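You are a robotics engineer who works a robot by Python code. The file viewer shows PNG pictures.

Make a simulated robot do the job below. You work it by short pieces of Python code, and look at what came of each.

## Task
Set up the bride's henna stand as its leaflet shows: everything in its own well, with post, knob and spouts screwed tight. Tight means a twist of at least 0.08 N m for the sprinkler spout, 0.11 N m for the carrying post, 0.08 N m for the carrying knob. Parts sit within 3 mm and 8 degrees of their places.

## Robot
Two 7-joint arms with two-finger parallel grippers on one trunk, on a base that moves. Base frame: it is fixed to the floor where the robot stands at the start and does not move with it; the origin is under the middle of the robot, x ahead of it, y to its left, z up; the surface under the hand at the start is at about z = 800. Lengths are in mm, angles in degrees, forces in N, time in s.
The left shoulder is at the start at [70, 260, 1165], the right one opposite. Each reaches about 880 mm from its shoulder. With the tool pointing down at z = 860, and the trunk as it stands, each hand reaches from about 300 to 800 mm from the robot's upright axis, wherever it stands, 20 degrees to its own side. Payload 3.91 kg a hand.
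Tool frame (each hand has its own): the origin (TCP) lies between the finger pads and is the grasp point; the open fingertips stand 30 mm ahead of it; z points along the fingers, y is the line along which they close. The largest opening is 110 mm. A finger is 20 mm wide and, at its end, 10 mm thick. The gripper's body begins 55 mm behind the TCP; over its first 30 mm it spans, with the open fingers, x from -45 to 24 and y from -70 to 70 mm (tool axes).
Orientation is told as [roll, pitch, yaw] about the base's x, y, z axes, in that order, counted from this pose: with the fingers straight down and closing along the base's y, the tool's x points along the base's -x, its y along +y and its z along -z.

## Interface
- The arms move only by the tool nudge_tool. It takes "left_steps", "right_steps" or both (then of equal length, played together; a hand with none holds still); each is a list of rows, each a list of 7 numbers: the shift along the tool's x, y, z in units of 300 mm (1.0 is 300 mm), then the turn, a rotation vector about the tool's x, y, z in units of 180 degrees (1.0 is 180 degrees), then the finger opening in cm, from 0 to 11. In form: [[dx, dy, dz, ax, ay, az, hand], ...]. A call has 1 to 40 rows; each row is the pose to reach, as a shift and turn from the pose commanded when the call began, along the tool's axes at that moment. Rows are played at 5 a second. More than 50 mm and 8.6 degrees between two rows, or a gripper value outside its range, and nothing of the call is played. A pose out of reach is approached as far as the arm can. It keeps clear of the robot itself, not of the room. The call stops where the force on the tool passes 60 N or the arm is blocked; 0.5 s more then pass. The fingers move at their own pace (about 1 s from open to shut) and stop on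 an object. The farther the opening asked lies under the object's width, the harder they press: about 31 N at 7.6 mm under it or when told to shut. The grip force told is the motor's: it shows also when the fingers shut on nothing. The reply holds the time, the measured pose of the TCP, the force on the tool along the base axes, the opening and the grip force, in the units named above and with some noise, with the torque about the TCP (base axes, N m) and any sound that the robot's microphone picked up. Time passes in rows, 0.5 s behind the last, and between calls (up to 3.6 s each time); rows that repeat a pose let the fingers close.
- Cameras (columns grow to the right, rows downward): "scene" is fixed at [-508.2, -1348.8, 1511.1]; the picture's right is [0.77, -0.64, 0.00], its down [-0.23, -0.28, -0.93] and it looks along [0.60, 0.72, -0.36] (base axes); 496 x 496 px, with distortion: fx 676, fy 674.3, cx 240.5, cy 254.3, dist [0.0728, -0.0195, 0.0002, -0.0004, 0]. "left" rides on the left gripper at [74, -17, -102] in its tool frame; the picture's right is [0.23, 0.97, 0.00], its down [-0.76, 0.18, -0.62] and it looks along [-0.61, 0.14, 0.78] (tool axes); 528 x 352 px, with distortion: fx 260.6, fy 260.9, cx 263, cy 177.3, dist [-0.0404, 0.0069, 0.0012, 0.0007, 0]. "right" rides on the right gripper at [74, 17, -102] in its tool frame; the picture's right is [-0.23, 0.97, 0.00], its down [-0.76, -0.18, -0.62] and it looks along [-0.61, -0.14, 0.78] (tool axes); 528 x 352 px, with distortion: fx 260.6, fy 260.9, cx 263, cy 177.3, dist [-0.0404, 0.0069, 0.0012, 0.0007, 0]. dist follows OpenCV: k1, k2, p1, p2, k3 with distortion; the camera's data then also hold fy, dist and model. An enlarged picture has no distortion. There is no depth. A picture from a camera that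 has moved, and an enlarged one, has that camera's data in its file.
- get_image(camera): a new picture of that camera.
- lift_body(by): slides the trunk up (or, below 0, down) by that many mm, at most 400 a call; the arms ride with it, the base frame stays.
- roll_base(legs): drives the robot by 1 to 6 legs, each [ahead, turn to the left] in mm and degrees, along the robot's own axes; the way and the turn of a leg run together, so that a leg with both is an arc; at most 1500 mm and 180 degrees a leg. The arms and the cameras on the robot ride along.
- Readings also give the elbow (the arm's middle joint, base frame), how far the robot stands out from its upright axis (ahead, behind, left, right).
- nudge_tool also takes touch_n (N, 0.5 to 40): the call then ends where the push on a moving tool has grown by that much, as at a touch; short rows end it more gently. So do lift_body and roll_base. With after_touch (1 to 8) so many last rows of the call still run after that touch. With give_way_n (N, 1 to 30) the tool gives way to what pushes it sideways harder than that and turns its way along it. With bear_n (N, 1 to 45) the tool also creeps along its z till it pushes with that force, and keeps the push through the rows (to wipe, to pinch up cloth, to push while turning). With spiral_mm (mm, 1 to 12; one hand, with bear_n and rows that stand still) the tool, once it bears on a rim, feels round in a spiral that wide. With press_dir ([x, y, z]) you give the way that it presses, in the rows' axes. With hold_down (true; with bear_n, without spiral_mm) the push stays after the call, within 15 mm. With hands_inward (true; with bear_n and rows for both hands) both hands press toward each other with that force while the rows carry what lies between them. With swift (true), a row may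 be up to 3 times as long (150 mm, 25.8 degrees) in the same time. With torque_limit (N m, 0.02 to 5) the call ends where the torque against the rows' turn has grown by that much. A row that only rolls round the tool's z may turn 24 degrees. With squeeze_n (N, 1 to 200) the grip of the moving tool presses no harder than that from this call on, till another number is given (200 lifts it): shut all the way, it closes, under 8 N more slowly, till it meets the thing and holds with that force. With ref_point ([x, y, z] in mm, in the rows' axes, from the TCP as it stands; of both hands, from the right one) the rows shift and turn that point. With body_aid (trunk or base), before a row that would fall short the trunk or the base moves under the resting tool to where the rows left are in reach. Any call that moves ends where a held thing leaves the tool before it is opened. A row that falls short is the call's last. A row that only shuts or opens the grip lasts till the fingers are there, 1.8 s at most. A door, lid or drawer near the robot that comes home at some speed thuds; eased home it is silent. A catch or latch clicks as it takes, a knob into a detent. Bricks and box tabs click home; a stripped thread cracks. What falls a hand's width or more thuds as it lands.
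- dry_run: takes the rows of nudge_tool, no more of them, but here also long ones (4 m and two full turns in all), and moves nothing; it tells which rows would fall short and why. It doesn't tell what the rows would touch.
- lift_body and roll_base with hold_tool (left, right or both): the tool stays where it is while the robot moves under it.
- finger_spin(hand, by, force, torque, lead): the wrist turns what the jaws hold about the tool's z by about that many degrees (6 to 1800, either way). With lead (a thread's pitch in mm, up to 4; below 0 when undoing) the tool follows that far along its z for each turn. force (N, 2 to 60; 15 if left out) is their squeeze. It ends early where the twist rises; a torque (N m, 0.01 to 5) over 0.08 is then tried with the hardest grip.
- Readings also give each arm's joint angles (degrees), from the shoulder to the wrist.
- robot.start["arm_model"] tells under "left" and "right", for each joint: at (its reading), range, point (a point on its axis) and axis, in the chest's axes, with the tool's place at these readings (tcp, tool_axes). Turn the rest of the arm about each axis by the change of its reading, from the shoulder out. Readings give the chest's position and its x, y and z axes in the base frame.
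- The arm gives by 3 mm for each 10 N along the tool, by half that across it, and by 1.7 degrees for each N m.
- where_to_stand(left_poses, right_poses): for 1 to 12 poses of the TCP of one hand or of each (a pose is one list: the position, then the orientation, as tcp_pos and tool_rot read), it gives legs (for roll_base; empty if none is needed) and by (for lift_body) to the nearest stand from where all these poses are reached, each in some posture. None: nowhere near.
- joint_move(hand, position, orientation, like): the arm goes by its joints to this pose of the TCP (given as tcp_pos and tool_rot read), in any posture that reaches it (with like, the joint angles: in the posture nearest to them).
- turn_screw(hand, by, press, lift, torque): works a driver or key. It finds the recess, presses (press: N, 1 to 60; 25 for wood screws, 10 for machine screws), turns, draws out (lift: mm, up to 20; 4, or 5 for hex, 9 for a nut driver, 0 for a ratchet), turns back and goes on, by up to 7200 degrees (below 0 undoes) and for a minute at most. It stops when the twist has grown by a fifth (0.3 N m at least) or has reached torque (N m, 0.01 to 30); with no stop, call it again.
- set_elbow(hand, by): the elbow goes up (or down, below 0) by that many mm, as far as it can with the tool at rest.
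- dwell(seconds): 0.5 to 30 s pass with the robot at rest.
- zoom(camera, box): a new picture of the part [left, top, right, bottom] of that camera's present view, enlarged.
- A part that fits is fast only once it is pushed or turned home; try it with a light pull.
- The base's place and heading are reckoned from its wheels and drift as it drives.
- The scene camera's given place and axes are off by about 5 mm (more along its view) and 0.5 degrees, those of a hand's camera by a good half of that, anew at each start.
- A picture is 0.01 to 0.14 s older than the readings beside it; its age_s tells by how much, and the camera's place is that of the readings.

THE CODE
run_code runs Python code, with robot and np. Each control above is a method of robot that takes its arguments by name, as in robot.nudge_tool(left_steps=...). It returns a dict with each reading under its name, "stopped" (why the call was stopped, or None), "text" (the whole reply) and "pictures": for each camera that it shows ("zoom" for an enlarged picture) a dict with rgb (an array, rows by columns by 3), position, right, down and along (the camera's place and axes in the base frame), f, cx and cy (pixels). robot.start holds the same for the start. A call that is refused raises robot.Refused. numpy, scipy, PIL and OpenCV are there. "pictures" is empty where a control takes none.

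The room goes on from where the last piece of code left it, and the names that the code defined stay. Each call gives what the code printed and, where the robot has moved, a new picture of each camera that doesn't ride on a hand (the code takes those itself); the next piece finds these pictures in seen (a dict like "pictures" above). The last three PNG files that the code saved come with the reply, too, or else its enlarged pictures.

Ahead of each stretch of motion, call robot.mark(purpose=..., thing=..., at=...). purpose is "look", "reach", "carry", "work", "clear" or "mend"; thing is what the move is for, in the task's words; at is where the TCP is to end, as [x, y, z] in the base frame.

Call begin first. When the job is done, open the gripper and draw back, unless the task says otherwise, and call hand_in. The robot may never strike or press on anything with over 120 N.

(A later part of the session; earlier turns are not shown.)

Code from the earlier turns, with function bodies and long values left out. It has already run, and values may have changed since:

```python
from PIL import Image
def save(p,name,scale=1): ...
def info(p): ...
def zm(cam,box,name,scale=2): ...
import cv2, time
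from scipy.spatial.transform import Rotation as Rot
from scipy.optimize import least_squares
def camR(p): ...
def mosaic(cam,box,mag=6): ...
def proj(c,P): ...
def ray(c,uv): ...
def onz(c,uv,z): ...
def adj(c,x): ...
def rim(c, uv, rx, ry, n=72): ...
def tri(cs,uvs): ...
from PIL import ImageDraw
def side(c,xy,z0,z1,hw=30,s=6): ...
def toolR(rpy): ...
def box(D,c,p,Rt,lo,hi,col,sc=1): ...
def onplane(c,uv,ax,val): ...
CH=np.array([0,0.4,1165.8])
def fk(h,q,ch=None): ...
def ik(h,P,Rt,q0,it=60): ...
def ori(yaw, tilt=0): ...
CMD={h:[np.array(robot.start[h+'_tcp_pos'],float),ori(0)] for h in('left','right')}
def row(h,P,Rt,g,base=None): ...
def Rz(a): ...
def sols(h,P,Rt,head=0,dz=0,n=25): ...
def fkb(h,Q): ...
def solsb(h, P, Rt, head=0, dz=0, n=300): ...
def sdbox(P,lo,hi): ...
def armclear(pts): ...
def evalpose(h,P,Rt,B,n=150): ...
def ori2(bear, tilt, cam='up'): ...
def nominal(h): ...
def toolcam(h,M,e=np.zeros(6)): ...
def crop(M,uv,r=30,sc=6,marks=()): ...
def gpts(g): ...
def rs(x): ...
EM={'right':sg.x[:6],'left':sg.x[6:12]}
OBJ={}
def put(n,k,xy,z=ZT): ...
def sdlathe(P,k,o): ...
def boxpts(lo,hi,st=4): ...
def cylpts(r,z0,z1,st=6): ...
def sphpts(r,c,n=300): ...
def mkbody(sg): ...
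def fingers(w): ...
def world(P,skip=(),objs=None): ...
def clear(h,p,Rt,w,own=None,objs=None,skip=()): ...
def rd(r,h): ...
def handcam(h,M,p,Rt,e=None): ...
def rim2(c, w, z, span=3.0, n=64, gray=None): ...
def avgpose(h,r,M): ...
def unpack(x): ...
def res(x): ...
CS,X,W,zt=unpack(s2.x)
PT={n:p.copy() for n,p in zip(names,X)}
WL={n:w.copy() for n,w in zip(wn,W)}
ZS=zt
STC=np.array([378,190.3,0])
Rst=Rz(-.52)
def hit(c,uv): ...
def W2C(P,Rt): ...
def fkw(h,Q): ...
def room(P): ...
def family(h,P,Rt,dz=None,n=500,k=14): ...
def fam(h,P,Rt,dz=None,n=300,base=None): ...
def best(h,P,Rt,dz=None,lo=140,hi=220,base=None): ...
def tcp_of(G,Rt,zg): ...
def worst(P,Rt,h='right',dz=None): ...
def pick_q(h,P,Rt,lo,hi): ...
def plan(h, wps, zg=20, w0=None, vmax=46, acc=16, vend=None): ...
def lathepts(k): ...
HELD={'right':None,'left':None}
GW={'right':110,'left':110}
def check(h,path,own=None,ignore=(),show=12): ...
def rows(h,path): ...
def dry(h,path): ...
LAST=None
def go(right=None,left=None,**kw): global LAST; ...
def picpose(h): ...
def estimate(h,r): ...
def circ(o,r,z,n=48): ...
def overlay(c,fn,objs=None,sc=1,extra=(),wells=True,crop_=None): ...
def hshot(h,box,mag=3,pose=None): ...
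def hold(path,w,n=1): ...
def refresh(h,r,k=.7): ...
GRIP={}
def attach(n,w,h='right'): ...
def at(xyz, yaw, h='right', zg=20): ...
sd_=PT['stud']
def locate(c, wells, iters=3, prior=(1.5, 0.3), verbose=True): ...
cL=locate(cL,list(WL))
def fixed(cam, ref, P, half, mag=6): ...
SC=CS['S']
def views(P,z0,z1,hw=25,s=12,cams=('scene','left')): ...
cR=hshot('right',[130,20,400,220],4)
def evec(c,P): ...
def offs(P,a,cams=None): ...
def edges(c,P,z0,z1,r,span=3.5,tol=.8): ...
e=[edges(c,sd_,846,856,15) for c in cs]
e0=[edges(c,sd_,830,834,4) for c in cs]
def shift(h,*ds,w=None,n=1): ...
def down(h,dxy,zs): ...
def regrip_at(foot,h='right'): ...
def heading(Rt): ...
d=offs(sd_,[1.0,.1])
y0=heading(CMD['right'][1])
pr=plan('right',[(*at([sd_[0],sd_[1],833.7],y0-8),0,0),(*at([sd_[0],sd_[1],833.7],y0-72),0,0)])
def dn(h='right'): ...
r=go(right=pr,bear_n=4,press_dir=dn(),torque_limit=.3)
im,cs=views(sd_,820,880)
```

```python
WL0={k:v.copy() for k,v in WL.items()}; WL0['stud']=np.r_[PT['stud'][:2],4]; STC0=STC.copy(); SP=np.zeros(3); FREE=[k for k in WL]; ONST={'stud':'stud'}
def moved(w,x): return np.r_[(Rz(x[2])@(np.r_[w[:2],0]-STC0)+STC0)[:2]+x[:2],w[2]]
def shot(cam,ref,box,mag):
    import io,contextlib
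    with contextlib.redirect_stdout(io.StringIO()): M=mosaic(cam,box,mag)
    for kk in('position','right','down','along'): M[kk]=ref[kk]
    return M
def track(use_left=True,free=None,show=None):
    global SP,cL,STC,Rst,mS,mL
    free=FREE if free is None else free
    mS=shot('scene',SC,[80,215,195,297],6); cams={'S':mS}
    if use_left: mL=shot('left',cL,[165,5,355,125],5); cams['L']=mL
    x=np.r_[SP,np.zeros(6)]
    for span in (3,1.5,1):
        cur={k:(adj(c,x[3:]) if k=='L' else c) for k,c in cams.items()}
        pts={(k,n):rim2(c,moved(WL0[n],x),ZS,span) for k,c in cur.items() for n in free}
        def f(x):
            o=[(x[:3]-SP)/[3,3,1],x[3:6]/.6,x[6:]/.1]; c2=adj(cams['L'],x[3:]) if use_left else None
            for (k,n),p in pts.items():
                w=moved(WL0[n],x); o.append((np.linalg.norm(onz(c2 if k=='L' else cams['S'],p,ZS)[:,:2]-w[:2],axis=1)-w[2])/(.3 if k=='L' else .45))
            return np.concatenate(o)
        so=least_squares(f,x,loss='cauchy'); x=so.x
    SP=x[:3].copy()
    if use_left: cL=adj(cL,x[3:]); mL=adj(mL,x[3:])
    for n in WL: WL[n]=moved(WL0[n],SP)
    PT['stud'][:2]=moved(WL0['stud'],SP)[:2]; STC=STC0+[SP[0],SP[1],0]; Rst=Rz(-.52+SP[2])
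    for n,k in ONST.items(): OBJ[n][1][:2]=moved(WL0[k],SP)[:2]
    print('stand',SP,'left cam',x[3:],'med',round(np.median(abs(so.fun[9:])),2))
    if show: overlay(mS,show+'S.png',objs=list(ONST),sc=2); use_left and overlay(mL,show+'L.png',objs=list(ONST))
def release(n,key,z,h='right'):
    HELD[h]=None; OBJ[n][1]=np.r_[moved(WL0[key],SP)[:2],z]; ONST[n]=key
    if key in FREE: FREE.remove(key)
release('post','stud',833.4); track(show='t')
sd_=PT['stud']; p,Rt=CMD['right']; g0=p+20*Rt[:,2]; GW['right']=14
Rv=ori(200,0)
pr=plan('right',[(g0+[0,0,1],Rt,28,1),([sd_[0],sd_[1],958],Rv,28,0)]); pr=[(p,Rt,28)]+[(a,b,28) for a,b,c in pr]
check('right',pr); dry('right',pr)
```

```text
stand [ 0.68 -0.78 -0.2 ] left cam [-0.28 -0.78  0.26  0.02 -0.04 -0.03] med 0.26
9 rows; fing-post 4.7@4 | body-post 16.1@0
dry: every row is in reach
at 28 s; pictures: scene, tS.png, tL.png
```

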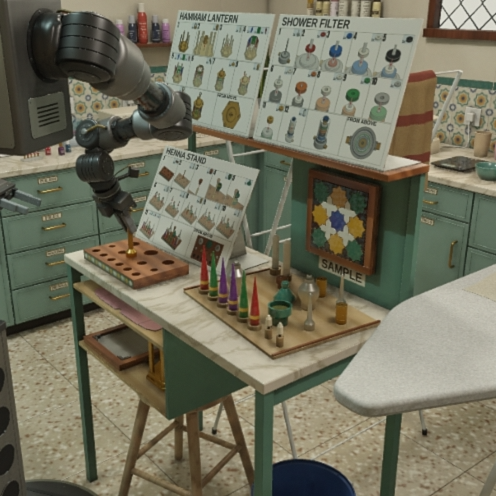

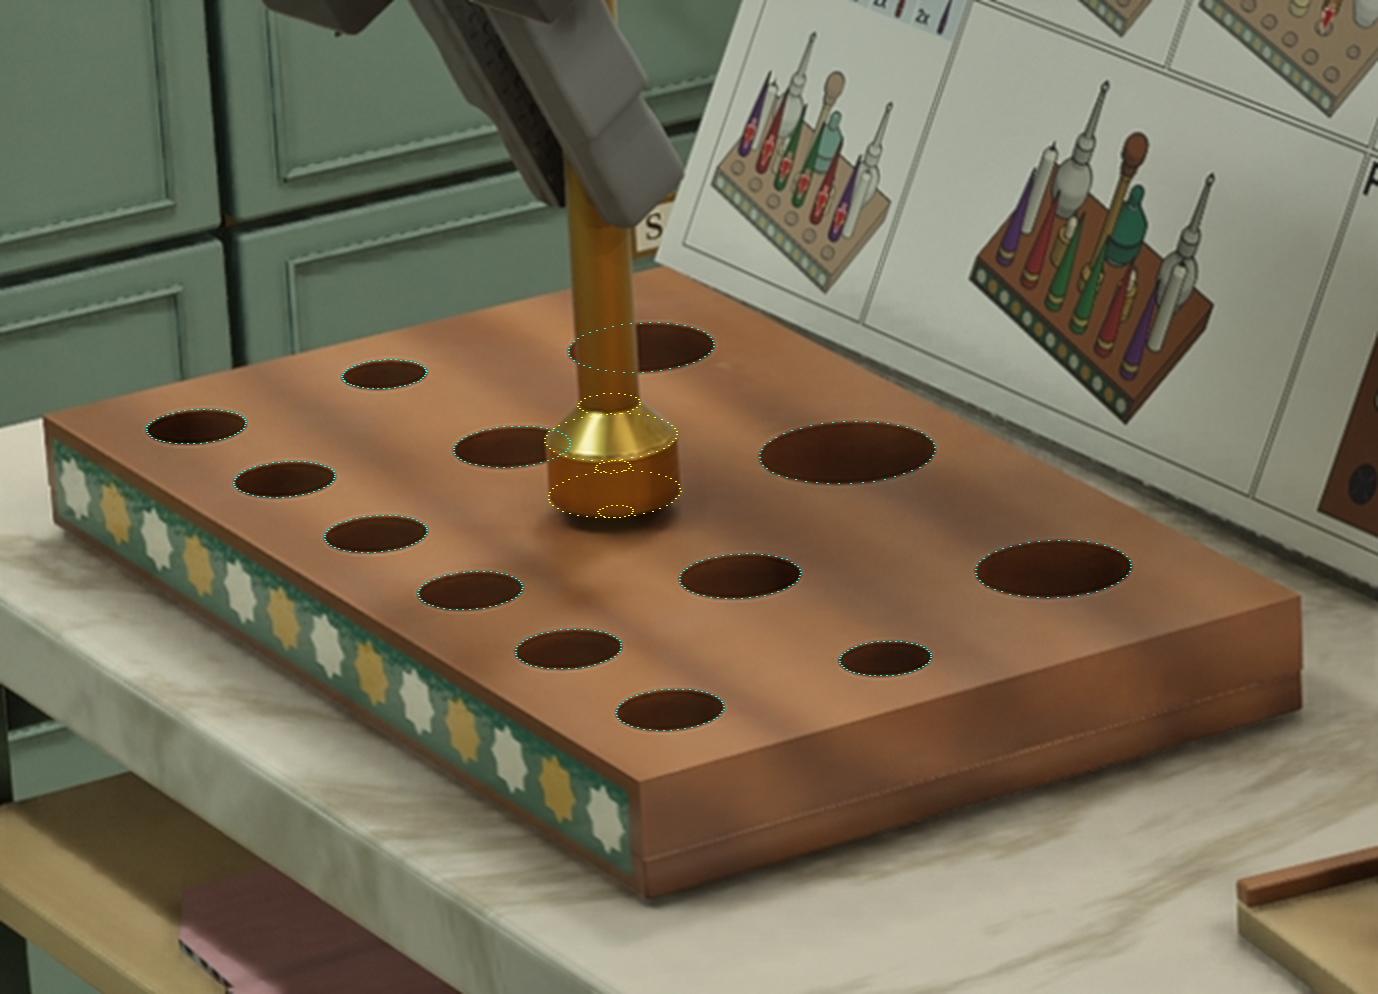

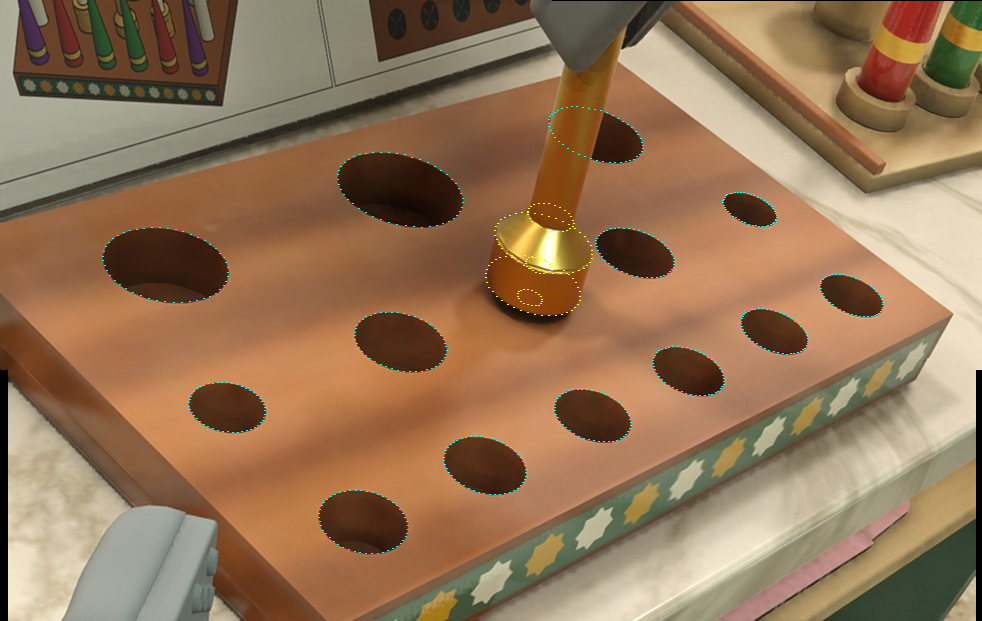

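```python
robot.mark(purpose='work',thing='carrying post',at=pr[-1][0].round().tolist())
r=go(right=pr); refresh('right',r,.5)
def intool(h,box,mag=4,e=None):
    import io,contextlib
    with contextlib.redirect_stdout(io.StringIO()): M=mosaic(h,box,mag)
    return M
M=intool('right',[130,0,400,200]); cR=handcam('right',M,*CMD['right']); 
overlay(cR,'a.png',objs=['post']); print(CMD['right'][0])
```

```text
right t 31.1 pos [369.4 189.6 977.1] err [ 0.8 -0.3 -0.9] [-0.   0.   0.1] F [0.4, -0.4, 0.1] M [-0.05, 0.02, 0.0] w 28.5 0.0 
   q [78.1, 11.2, -107.5, 86.0, -69.3, -10.3, -2.5] el [433.5, -17.2, 1328.8] chest z 1415.9
right joints allow a turn about the tool's z of: [180.0, -180.0]
[368.24 190.14 977.58]
at 31 s; pictures: scene, a.png
```

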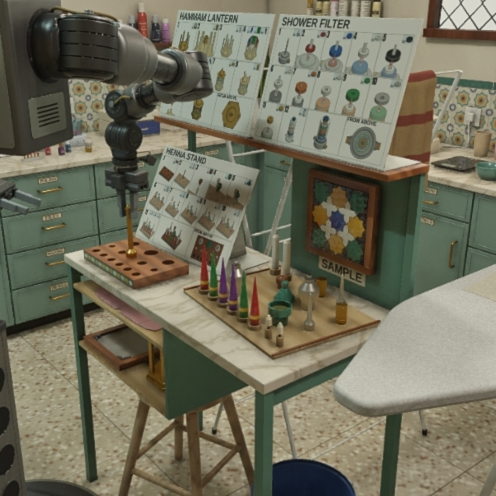

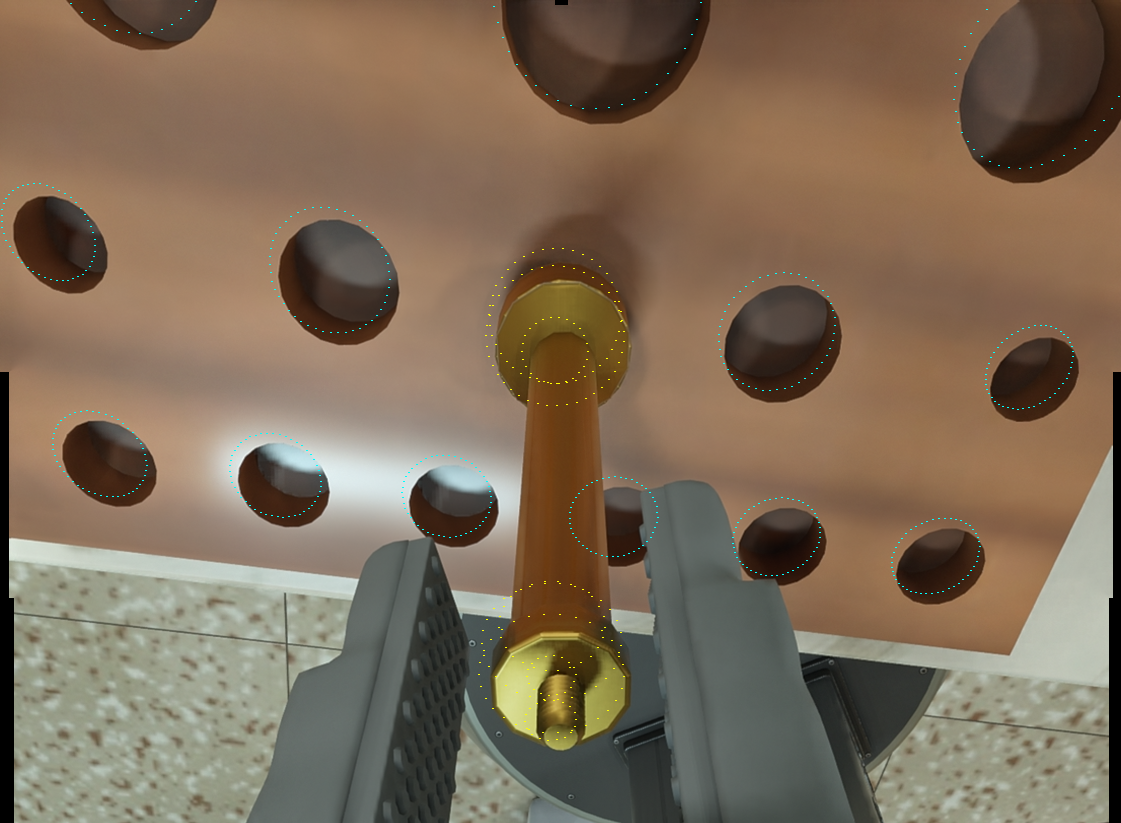

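```python
def toolfrom(c,h):
    tc=toolcam(h,{},EM[h]); Rw=camR(c).T@camR(tc); return c['position']-Rw@tc['position'],Rw
def locate(c,wells,prior=(3,.5),spans=(4,2,1),verbose=False):
    for span in spans:
        pts={k:rim2(c,WL[k],ZS,span=span) for k in wells}
        H_,W_=c['rgb'].shape[:2]; pts={k:p[(p[:,0]>12)&(p[:,0]<W_-12)&(p[:,1]>12)&(p[:,1]<H_-12)] for k,p in pts.items()}
        def f(x):
            c2=adj(c,x); return np.concatenate([x[:3]/prior[0],x[3:]/prior[1]]+[(np.linalg.norm(onz(c2,p,ZS)[:,:2]-WL[k][:2],axis=1)-WL[k][2])/.3 for k,p in pts.items()])
        so=least_squares(f,np.zeros(6),loss='cauchy' if span<3 else 'soft_l1'); c=adj(c,so.x)
        if verbose: print('  loc',so.x,'med',np.median(abs(so.fun[6:]))*.3)
    return c
c0=adj(cR,np.array([2.5,-.3,0,0,0,0]))
c2=locate(c0,['cL','kL','kR','cR','f5','f4','f3','f1','f0','b','sR'],verbose=True); overlay(c2,'a.png',objs=['post'])
pa,Ra=toolfrom(c2,'right'); print('by camera',pa,Rot.from_matrix(Ra@CMD['right'][1].T).as_rotvec(degrees=True),'cmd',CMD['right'][0],'post',OBJ['post'][1])
c=fixed('scene',SC,CMD['right'][0]+[0,0,20],60)
im=Image.fromarray(c['rgb']).resize((992,992),Image.LANCZOS); D=ImageDraw.Draw(im)
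for (p,Rt),col in ((CMD['right'],'red'),((pa,Ra),'cyan')):
    box(D,c,p,Rt,(-10,14.2,0),(10,24.2,30),col,2);box(D,c,p,Rt,(-10,-24.2,0),(10,-14.2,30),col,2)
im.save('b.png')
```

```text
loc [-1.39  1.25  0.29  0.24 -0.29  0.  ] med 0.10380371239015496
  loc [ 0.08  0.02 -0.06  0.01  0.02  0.01] med 0.10803793511630123
  loc [ 0.02 -0.   -0.01 -0.    0.   -0.  ] med 0.1189898675564578
by camera [369.91 191.54 977.43] [ 0.25 -0.27  0.01] cmd [368.24 190.14 977.58] post [368.59 189.89 833.4 ]
at 31 s; pictures: a.png, b.png
```

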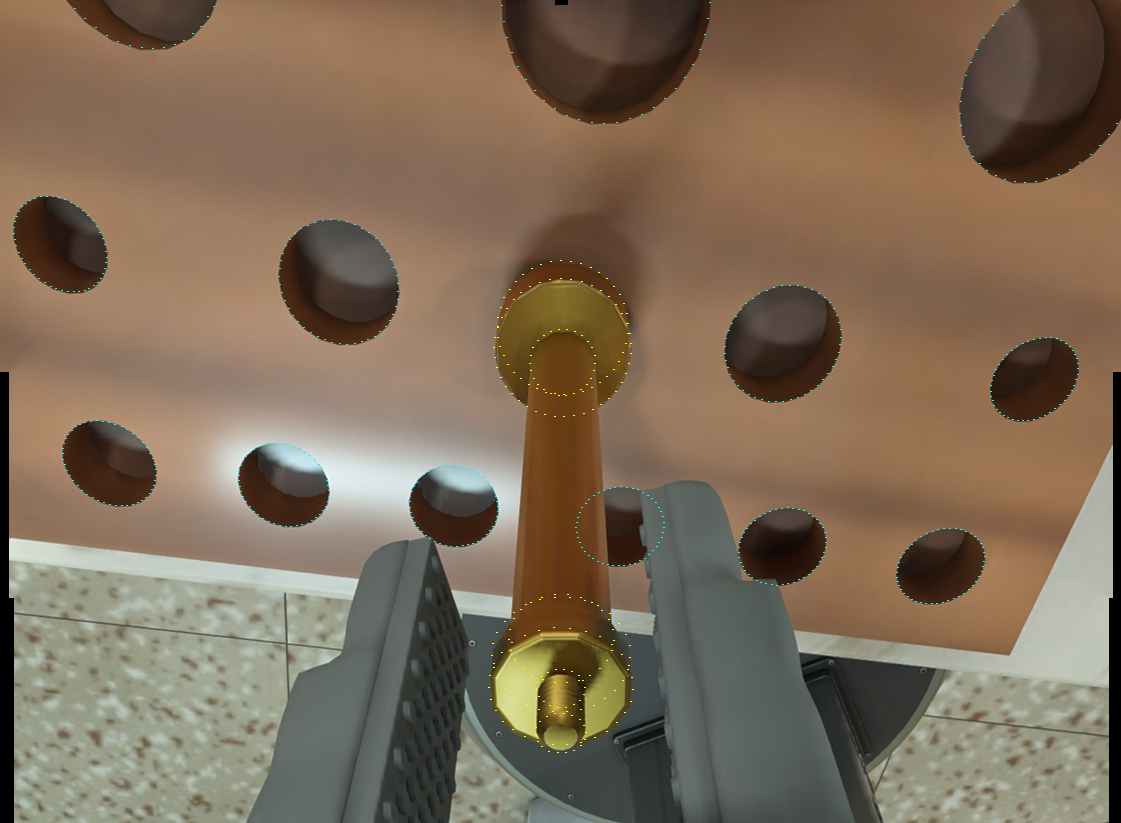

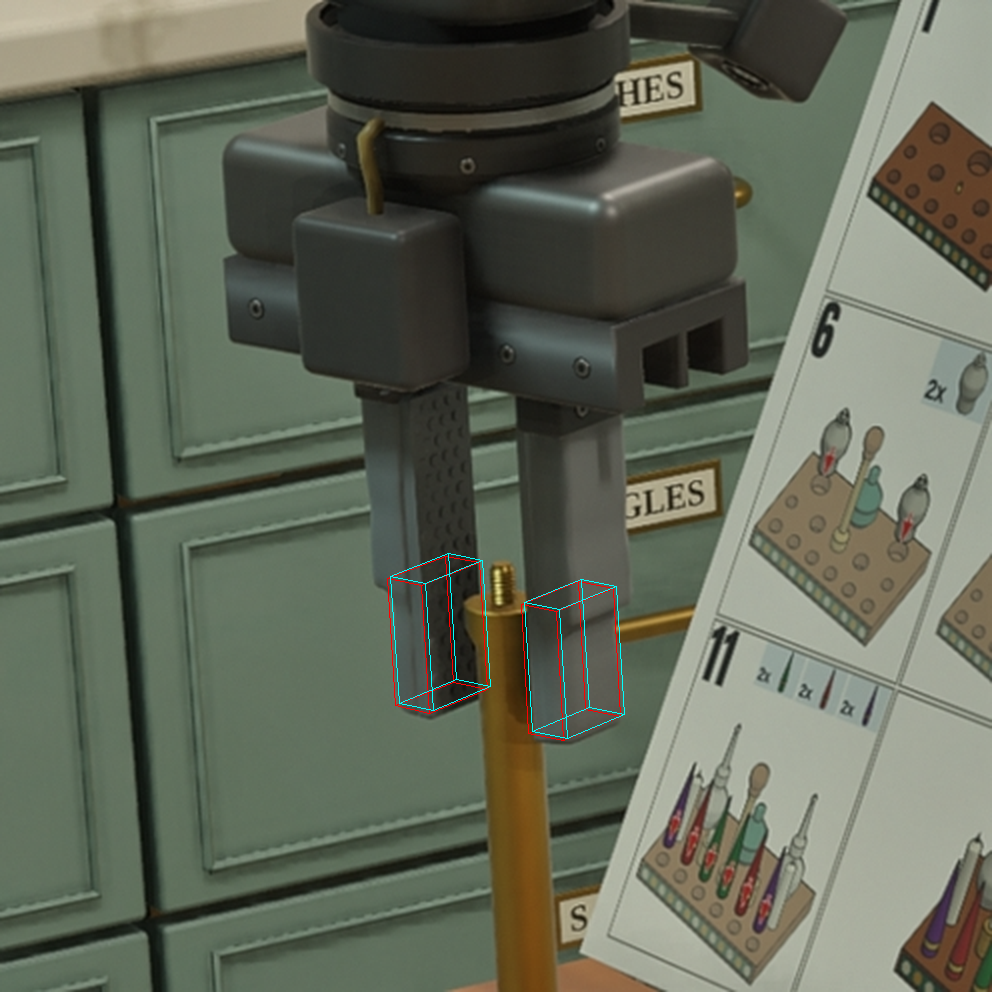

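```python
OFFS=[('v200',pa-CMD['right'][0])]
CMD['right']=[pa.copy(),CMD['right'][1]]
d=pa[:2]-OBJ['post'][1][:2]
robot.mark(purpose='work',thing='carrying post',at=[368.6,189.9,973])
r=go(right=shift('right',[-d[0],-d[1],0],w=26))
M=intool('right',[130,0,400,200]); c2=locate(handcam('right',M,*CMD['right']),['cL','kL','kR','cR','f5','f4','f3','f1','f0','b','sR']); pa,Ra=toolfrom(c2,'right'); print('by camera',pa,Rot.from_matrix(Ra@CMD['right'][1].T).as_rotvec(degrees=True))
if np.linalg.norm(pa[:2]-OBJ['post'][1][:2])<1.0:
    r=robot.finger_spin(hand='right',by=1800,force=15,torque=.17,lead=1.25); print(r['text'])
    im,cs=views(OBJ['post'][1],820,880); Image.fromarray(im).save('a.png')
```

```text
right t 31.9 pos [367.8 188.2 977.6] err [-0.8 -1.7  0.2] [-0.03  0.07  0.02] F [0.2, 0.5, -0.1] M [0.0, -0.02, 0.01] w 26.1 0.0 
   q [78.0, 11.4, -107.4, 86.5, -69.4, -10.5, -2.2] el [434.2, -18.9, 1328.6] chest z 1416.0
right joints allow a turn about the tool's z of: [180.0, -180.0]
by camera [368.4  190.12 977.91] [ 0.08 -0.16  0.02]
t: 98.5
left_tcp_pos: [177.1, 423.6, 967.1]
left_tool_rot: [0.1, 71.8, 132.0]
left_wrist_force: [-0.1, 1.1, 1.2]
left_mean force: [0.13, 0.02, 0.04]
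left_moment: [0.0, 0.03, -0.04]
left_grip_width: 70.0
left_grip_force: 0.0
left_joint angles: [42.9, 50.8, -87.5, 85.6, -10.0, 35.6, -141.2]
left_elbow: [-181.8, 584.7, 1223.4]
right_tcp_pos: [369.3, 189.4, 973.7]
right_tool_rot: [-0.4, -0.4, 39.2]
right_wrist_force: [1.1, 0.0, -0.4]
right_mean force: [-0.18, -0.19, -0.11]
right_moment: [0.01, -0.01, 0.02]
right_grip_width: 28.1
right_grip_force: 0.0
right_joint angles: [67.2, 12.7, -88.2, 82.6, -83.8, -22.2, 152.3]
right_elbow: [421.8, -35.0, 1271.7]
trunk travel left (down, up): [-927.0, 13.0]
robot x, y, heading: [-102.9, -0.7, 33.0]
stands out: [582.0, 284.0, 604.0, 378.0]
chest position: [-100.2, 1.3, 1415.6]
chest axes: [[0.8394, 0.5436, -0.0001], [-0.5436, 0.8394, -0.0001], [0.0001, 0.0002, 1.0]]
stops so far: 1, the hardest at 93 N
fingers rolled: 1240.0
strokes: 8
at 99 s; pictures: scene, a.png
```

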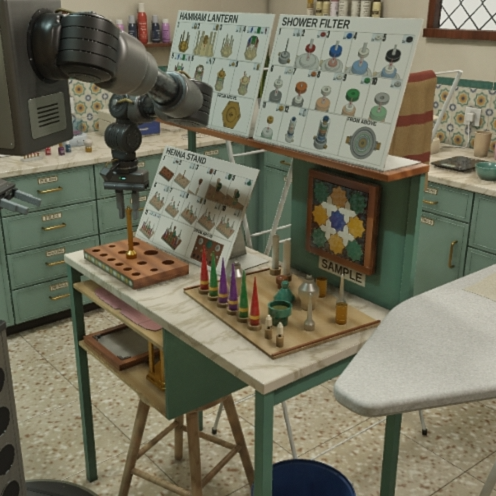

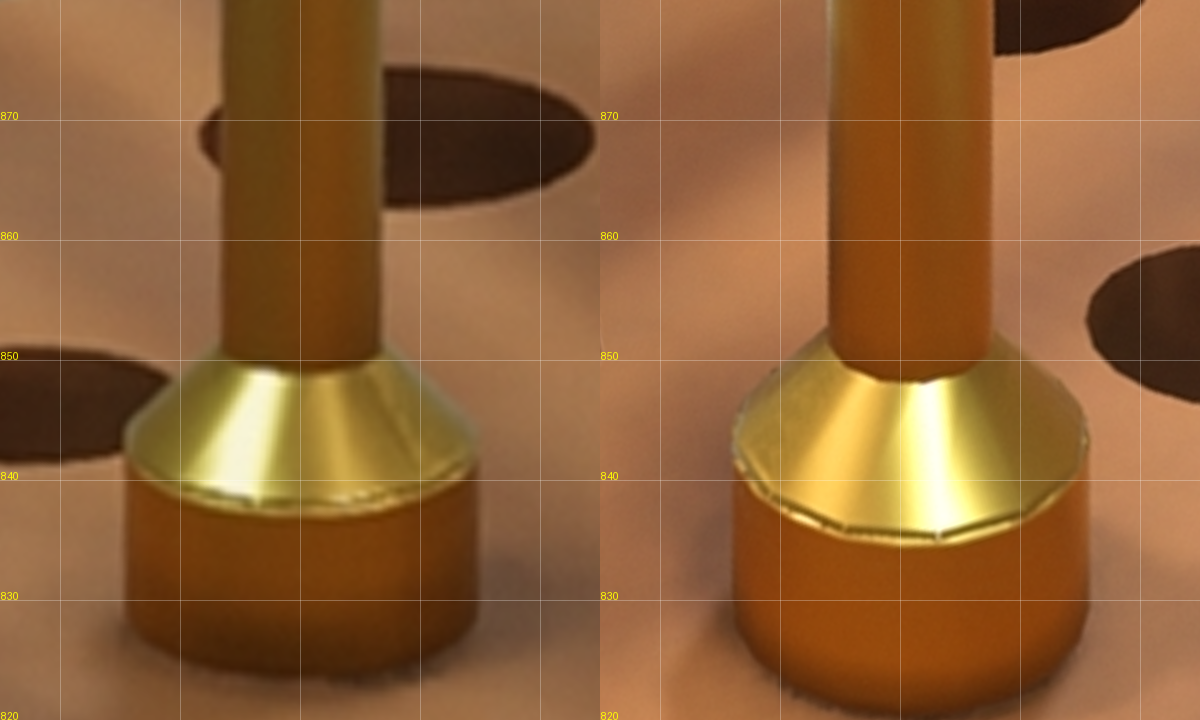

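```python
r_spin=r
print({k:v for k,v in r.items() if k not in('text','pictures') and not k.startswith(('left_','right_'))})
print(repr(r['text'][-300:]))
OBJ['post'][1][2]=ZS
track()
```

```text
{'stopped': None, 't': 98.5, 'trunk travel left (down, up)': [-927.0, 13.0], 'robot x, y, heading': [-102.9, -0.7, 33.0], 'stands out': [582.0, 284.0, 604.0, 378.0], 'chest position': [-100.2, 1.3, 1415.6], 'chest axes': [[0.8394, 0.5436, -0.0001], [-0.5436, 0.8394, -0.0001], [0.0001, 0.0002, 1.0]], 'stops so far': '1, the hardest at 93 N', 'fingers rolled': 1240.0, 'strokes': 8}
'): [-927.0, 13.0]\nrobot x, y, heading: [-102.9, -0.7, 33.0]\nstands out: [582.0, 284.0, 604.0, 378.0]\nchest position: [-100.2, 1.3, 1415.6]\nchest axes: [[0.8394, 0.5436, -0.0001], [-0.5436, 0.8394, -0.0001], [0.0001, 0.0002, 1.0]]\nstops so far: 1, the hardest at 93 N\nfingers rolled: 1240.0\nstrokes: 8'
stand [ 0.62 -0.83 -0.2 ] left cam [ 0.24  0.82 -0.25 -0.03  0.02  0.02] med 0.26
at 99 s; pictures: 226_zoom.png, 227_zoom.png, 228_zoom.png
```

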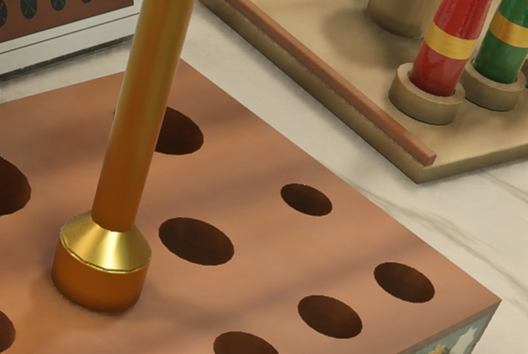

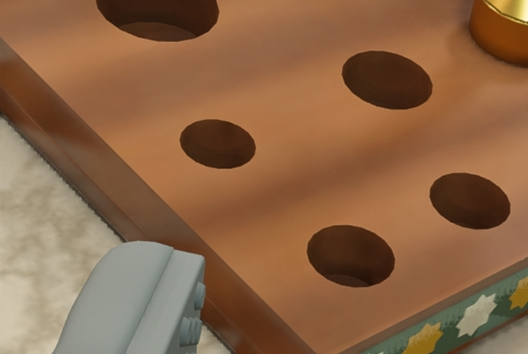

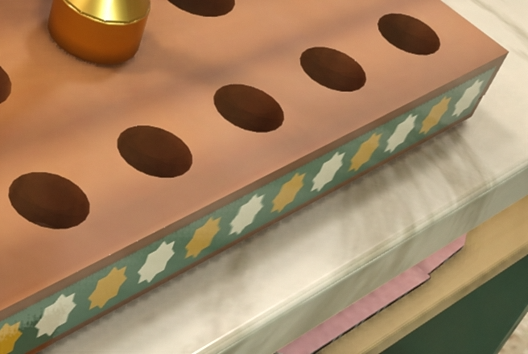

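```python
robot.mark(purpose='work',thing='carrying post',at=[368.6,189.9,973])
r=robot.finger_spin(hand='right',by=720,force=15,torque=.17,lead=1.25); print('\n'.join(l for l in r['text'].split('\n') if not l.startswith(('left_','trunk','robot x','stands','chest'))))
im,cs=views(OBJ['post'][1],820,880); Image.fromarray(im).save('a.png')
```

```text
t: 128.7
right_tcp_pos: [367.9, 188.9, 973.5]
right_tool_rot: [0.2, 0.0, -149.0]
right_wrist_force: [0.2, 0.1, 0.0]
right_mean force: [-0.09, -0.07, -0.01]
right_moment: [0.0, -0.03, -0.03]
right_grip_width: 28.0
right_grip_force: 0.0
right_joint angles: [76.9, 11.3, -106.1, 85.5, -70.5, -11.4, -14.0]
right_elbow: [426.7, -17.9, 1321.6]
stops so far: 1, the hardest at 93 N
fingers rolled: 183.0
strokes: 4
stopped: the twist at the wrist rose to the torque asked for
at 129 s; pictures: scene, a.png
```

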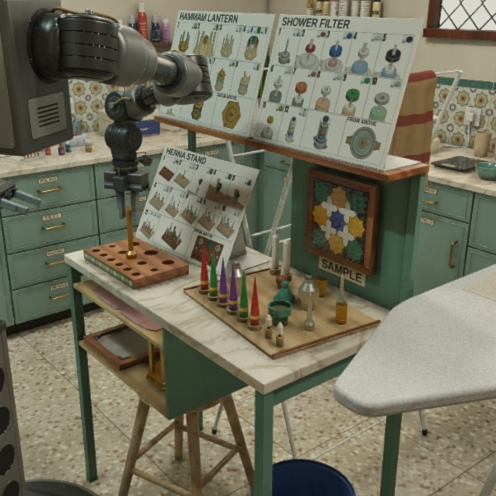

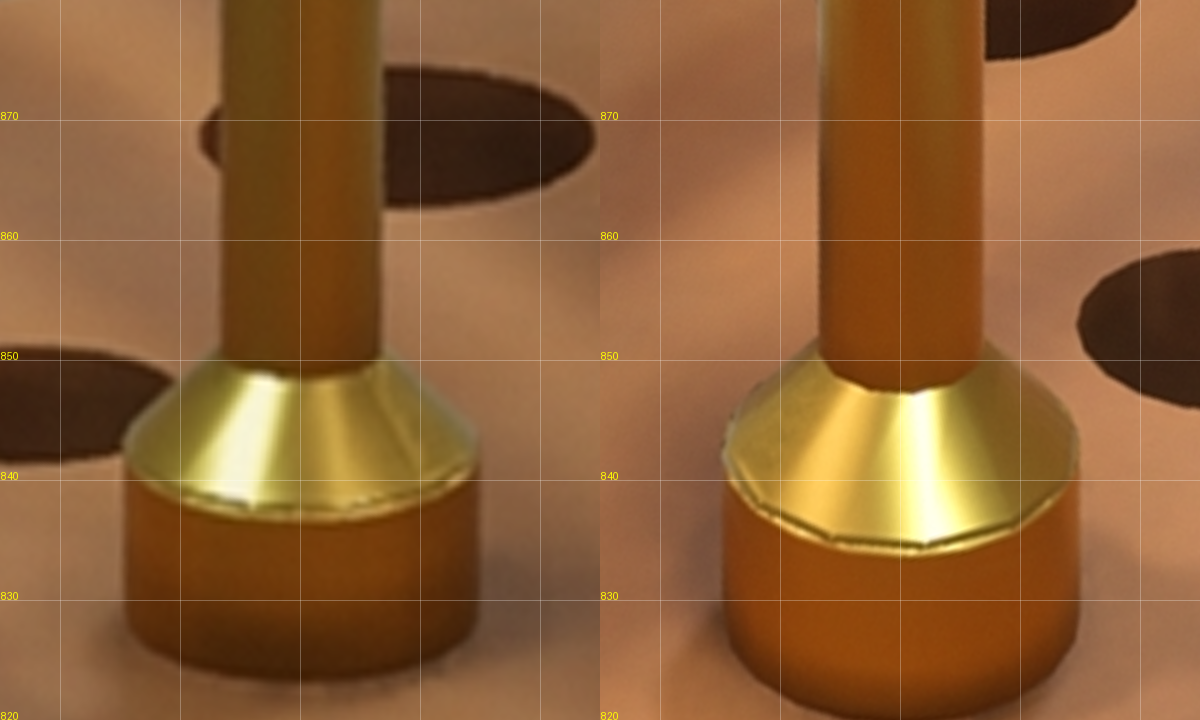

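```python
def mkbody(sg):
    pos,m=nominal('right' if sg>0 else 'left')
    camb=boxpts((-16,-16,-32),(16,16,2))@m+pos
    brk=np.array([np.array([35,8*sg,-135])*(1-t)+np.array([85,19*sg,-118])*t+o for t in np.linspace(0,1,10) for o in boxpts((-1,-6,-6),(1,6,6),6)])
    return np.vstack([boxpts((-24,-58,-102),(24,58,-55)),boxpts((-46,-22,-95),(-24,22,-54)),cylpts(37,-140,-100),cylpts(30,-160,-140),sphpts(50,np.array([0,0,-190.])),camb,brk])
BODY={'right':mkbody(1),'left':mkbody(-1)}
def armcheck(h,path,step=2):
    out=[]
    for i in list(range(0,len(path)-1,step))+[len(path)-1]:
        f=fam(h,path[i][0],path[i][1],dz=LAST['chest position'][2]-CH[2],n=150)
        if f is None: out.append(f'{i}:none'); continue
        ang,mg,cl,Q,pts=f; k=(ang>40)&(ang<150)&(Q[:,1]<110)
        out.append(f'{i}:{mg[k].max():.0f}/{cl[k].min():.0f}' if k.any() else f'{i}:x')
    print('arm (joint margin/room):',' '.join(out))
def vet(h,path,**k): check(h,path,**k); armcheck(h,path); dry(h,path)
OFF=np.array([.7,1.2,0.])
_est=estimate
def estimate(h,r):
    e=_est(h,r)
    if h=='right': e[0]=e[0]+OFF
    return e
LAST=r; CMD['right']=estimate('right',r); GW['right']=28; print(CMD['right'][0],heading(CMD['right'][1]))
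def here(h='right',zg=20): return CMD[h][0]+zg*CMD[h][1][:,2]
Rk=ori(190,23); Gk=OBJ['knob'][1]+[0,0,22]
pr=plan('right',[(here()+[0,0,45],ori(208,0),32,20),([455,-40,975],ori(195,20),46,70),(Gk+[-38,-8,62],Rk,46,40),(Gk,Rk,44,0,25)])
vet('right',pr)
```

```text
[368.63 190.04 973.77] 211.04392610332118
20 rows; fing-post 5.2@0 | fing-knob 7.0@18 | fing-tray 8.9@19 | fing-table 14.9@19 | fing-lid 20.9@16 | fing-hd2 21.1@19 | fing-cd2 26.6@19
arm (joint margin/room): 0:22/121 2:25/115 4:23/106 6:23/88 8:24/84 10:24/88 12:31/77 14:42/65 16:52/49 18:58/47 19:58/45
dry: every row is in reach
at 129 s; pictures: scene
```

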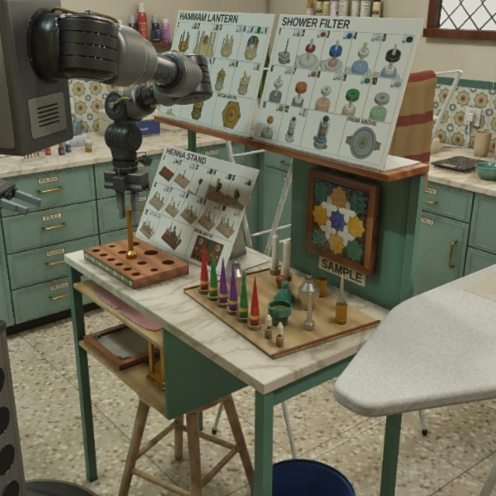

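```python
robot.mark(purpose='reach',thing='carrying knob',at=pr[-1][0].round().tolist())
r=go(right=pr); refresh('right',r,.5)
M=intool('right',[130,10,400,210]); cR=handcam('right',M,*CMD['right']); overlay(cR,'a.png')
im,cs=views(OBJ['knob'][1],800,850,25,12,('scene',)); Image.fromarray(im).save('b.png')
```

```text
right t 132.8 pos [ 558.1 -187.4  915. ] err [-19.2   0.6  67.6] [ 3.81 -1.33 -0.72] F [1.1, 0.0, 0.0] M [0.0, 0.05, -0.01] w 49.4 0.2 
   q [65.2, 67.9, -115.5, 97.8, -20.6, -30.6, -48.7] el [409.5, -387.2, 1327.2] chest z 1415.1
right joints allow a turn about the tool's z of: [230.0, -130.0]
stopped in row 19 (right hand): the force on the tool passed its limit at 65 N (the readings are from after the stop); the commanded pose is now the measured one
at 133 s; hardest force stop 65 N; pictures: scene, a.png, b.png
```

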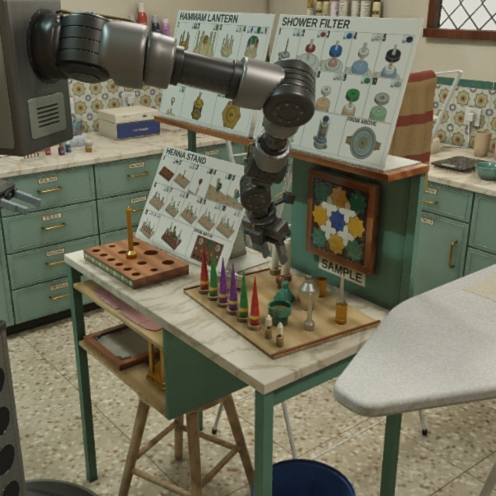

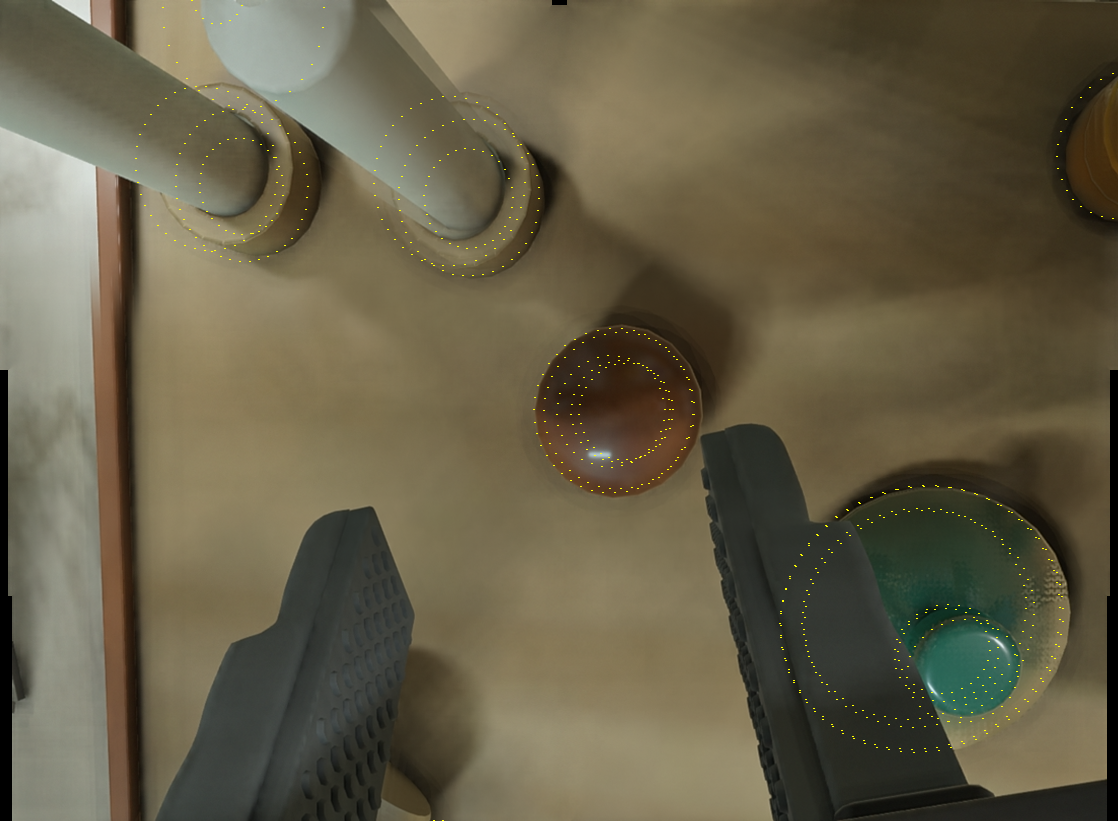

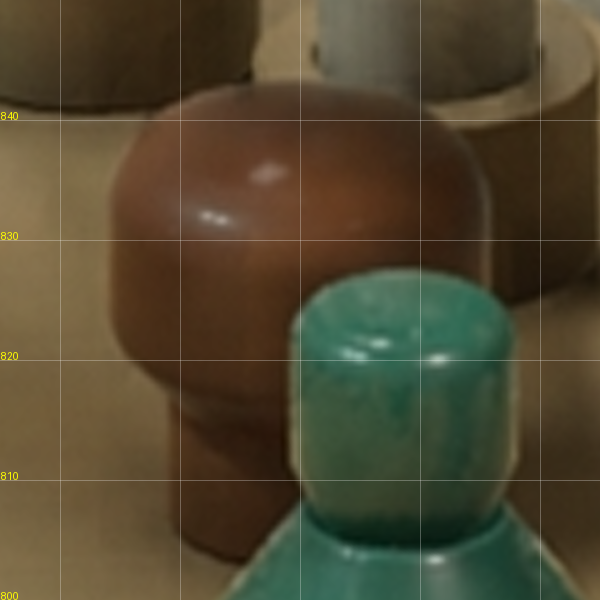

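```python
for i,(p,Rt,w) in enumerate(pr): print(i+1,p.round(1),round(heading(Rt),1),round(np.degrees(np.arccos(-Rt[2,2])),1),round(w,1))
print(r['text'])
m=shot('scene',SC,[185,215,385,365],6); overlay(m,'a.png',wells=False)
save(robot.get_image(camera='right')['pictures']['right'],'b.png',2)
```

```text
1 [368.6 190.  984.1] 210.3 0.2 28.9
2 [ 368.9  189.4 1005. ] 208.9 0.1 30.8
3 [ 371.4  182.7 1015.2] 208.1 0.0 31.9
4 [ 373.2  177.  1016.9] 207.5 0.8 32.6
5 [ 378.8  160.4 1015.7] 206.4 2.6 33.8
6 [ 389.3  129.8 1012.5] 204.6 5.2 35.6
7 [ 403.4   88.7 1008.2] 202.3 8.7 38.1
8 [ 417.8   47.  1003.7] 200.0 12.4 40.6
9 [431.6   7.4 998.9] 197.7 15.8 43.0
10 [443.2 -22.4 992.8] 195.9 18.6 45.0
11 [452.6 -43.7 986.6] 194.8 20.1 46.0
12 [467.2 -72.7 975.6] 194.0 20.6 46.0
13 [ 487.2 -107.6  957.8] 192.9 21.3 46.0
14 [ 507.5 -142.   939. ] 191.8 21.9 46.0
15 [ 524.6 -170.6  923. ] 190.8 22.5 46.0
16 [ 538.8 -186.3  906.6] 190.0 23.0 45.9
17 [ 552.4 -192.   887.7] 190.0 23.0 45.3
18 [ 565.  -190.6  867.5] 190.0 23.0 44.6
19 [ 573.9 -188.7  853. ] 190.0 23.0 44.2
20 [ 577.3 -188.   847.4] 190.0 23.0 44.0
t: 132.8
left_tcp_pos: [180.8, 422.5, 966.1]
left_tool_rot: [0.3, 71.7, 132.2]
left_wrist_force: [0.3, 0.6, -0.2]
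left_moment: [-0.01, 0.03, -0.02]
left_grip_width: 70.0
left_grip_force: 0.0
left_joint angles: [43.0, 50.9, -87.5, 85.9, -10.1, 35.5, -141.1]
left_elbow: [-181.8, 584.7, 1223.4]
right_tcp_pos: [558.1, -187.4, 915.0]
right_tool_rot: [-3.9, 24.9, -172.3]
right_wrist_force: [1.1, 0.0, 0.0]
right_moment: [0.0, 0.05, -0.01]
right_grip_width: 49.4
right_grip_force: 0.2
right_joint angles: [65.2, 67.9, -115.5, 97.8, -20.6, -30.6, -48.7]
right_elbow: [409.5, -387.2, 1327.2]
right joints allow a turn about the tool's z of: [230.0, -130.0]
trunk travel left (down, up): [-927.0, 13.0]
robot x, y, heading: [-102.6, -0.5, 33.0]
stands out: [515.0, 284.0, 601.0, 678.0]
chest position: [-94.4, -1.4, 1415.1]
chest axes: [[0.8395, 0.5433, -0.0021], [-0.5433, 0.8395, 0.003], [0.0034, -0.0014, 1.0]]
stops so far: 2, the hardest at 93 N
stopped in row 19 (right hand): the force on the tool passed its limit at 65 N (the readings are from after the stop); the commanded pose is now the measured one
at 133 s; pictures: a.png, b.png
```

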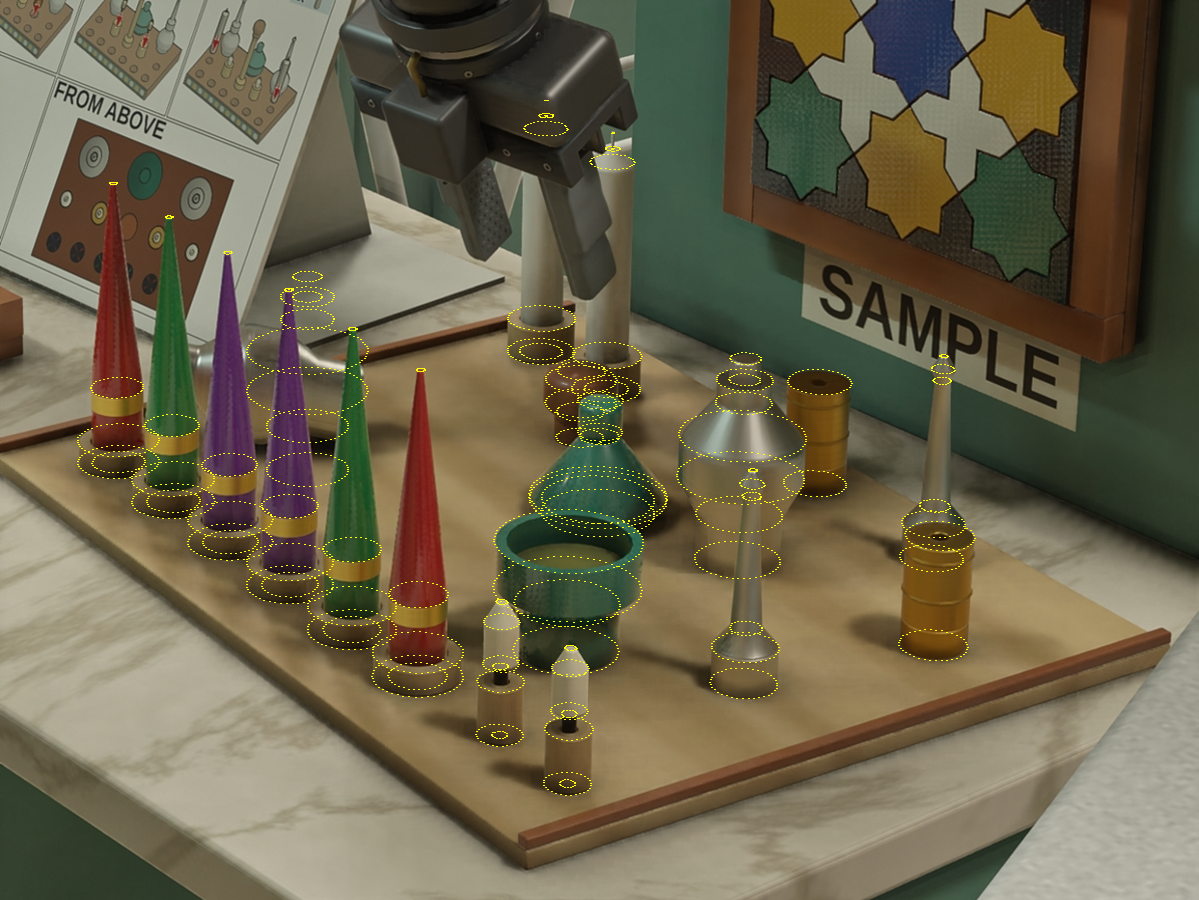

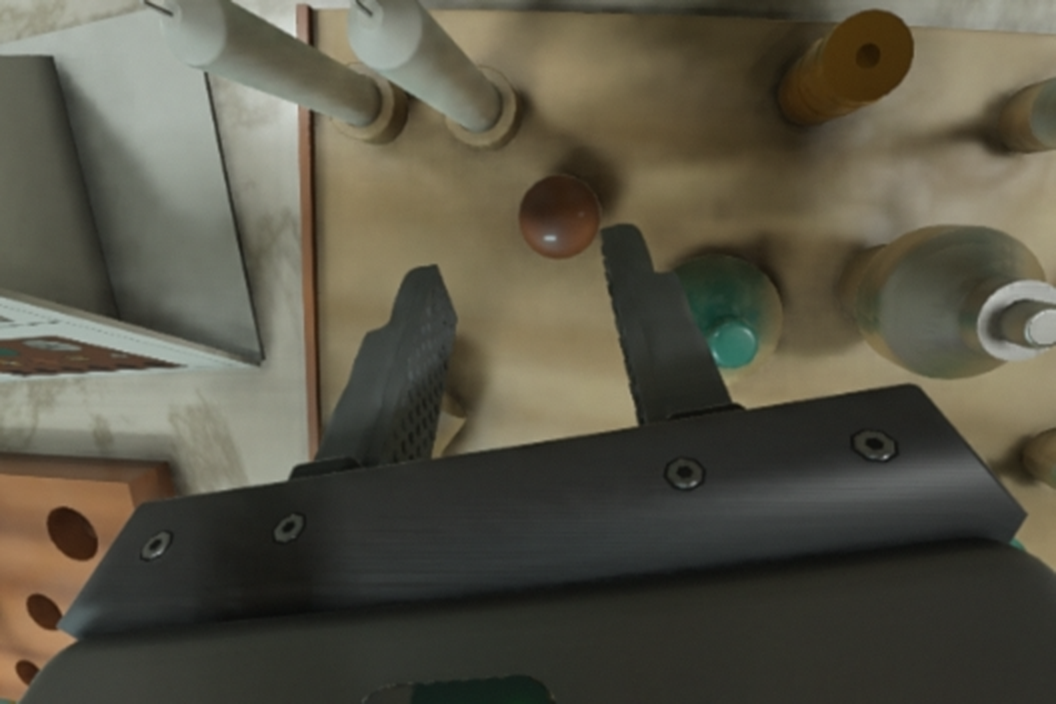

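```python
r=robot.dwell(seconds=0.5); LAST=r
print({k:r[k] for k in('t','right_tcp_pos','right_tool_rot','right_wrist_force','right_mean force','right_grip_width','chest position','chest axes','robot x, y, heading','left_tcp_pos') if k in r})
track(show='t')
a=robot.zoom(camera='scene',box=[205,250,275,320])['pictures']['zoom']; save(a,'a.png',2)
```

```text
{'t': 133.7, 'right_tcp_pos': [554.8, -184.8, 918.2], 'right_tool_rot': [-3.5, 25.4, -172.2], 'right_wrist_force': [0.0, 0.0, 0.3], 'right_mean force': [0.17, 0.23, -0.05], 'right_grip_width': 45.5, 'chest position': [-99.0, 1.0, 1415.0], 'chest axes': [[0.8393, 0.5436, -0.0003], [-0.5436, 0.8393, 0.0], [0.0003, 0.0002, 1.0]], 'robot x, y, heading': [-102.9, -0.7, 33.0], 'left_tcp_pos': [177.5, 423.8, 965.6]}
stand [ 0.58 -0.8  -0.21] left cam [-0.17  0.51 -0.42 -0.01 -0.01  0.01] med 0.26
at 134 s; pictures: scene, tS.png, tL.png, a.png
```

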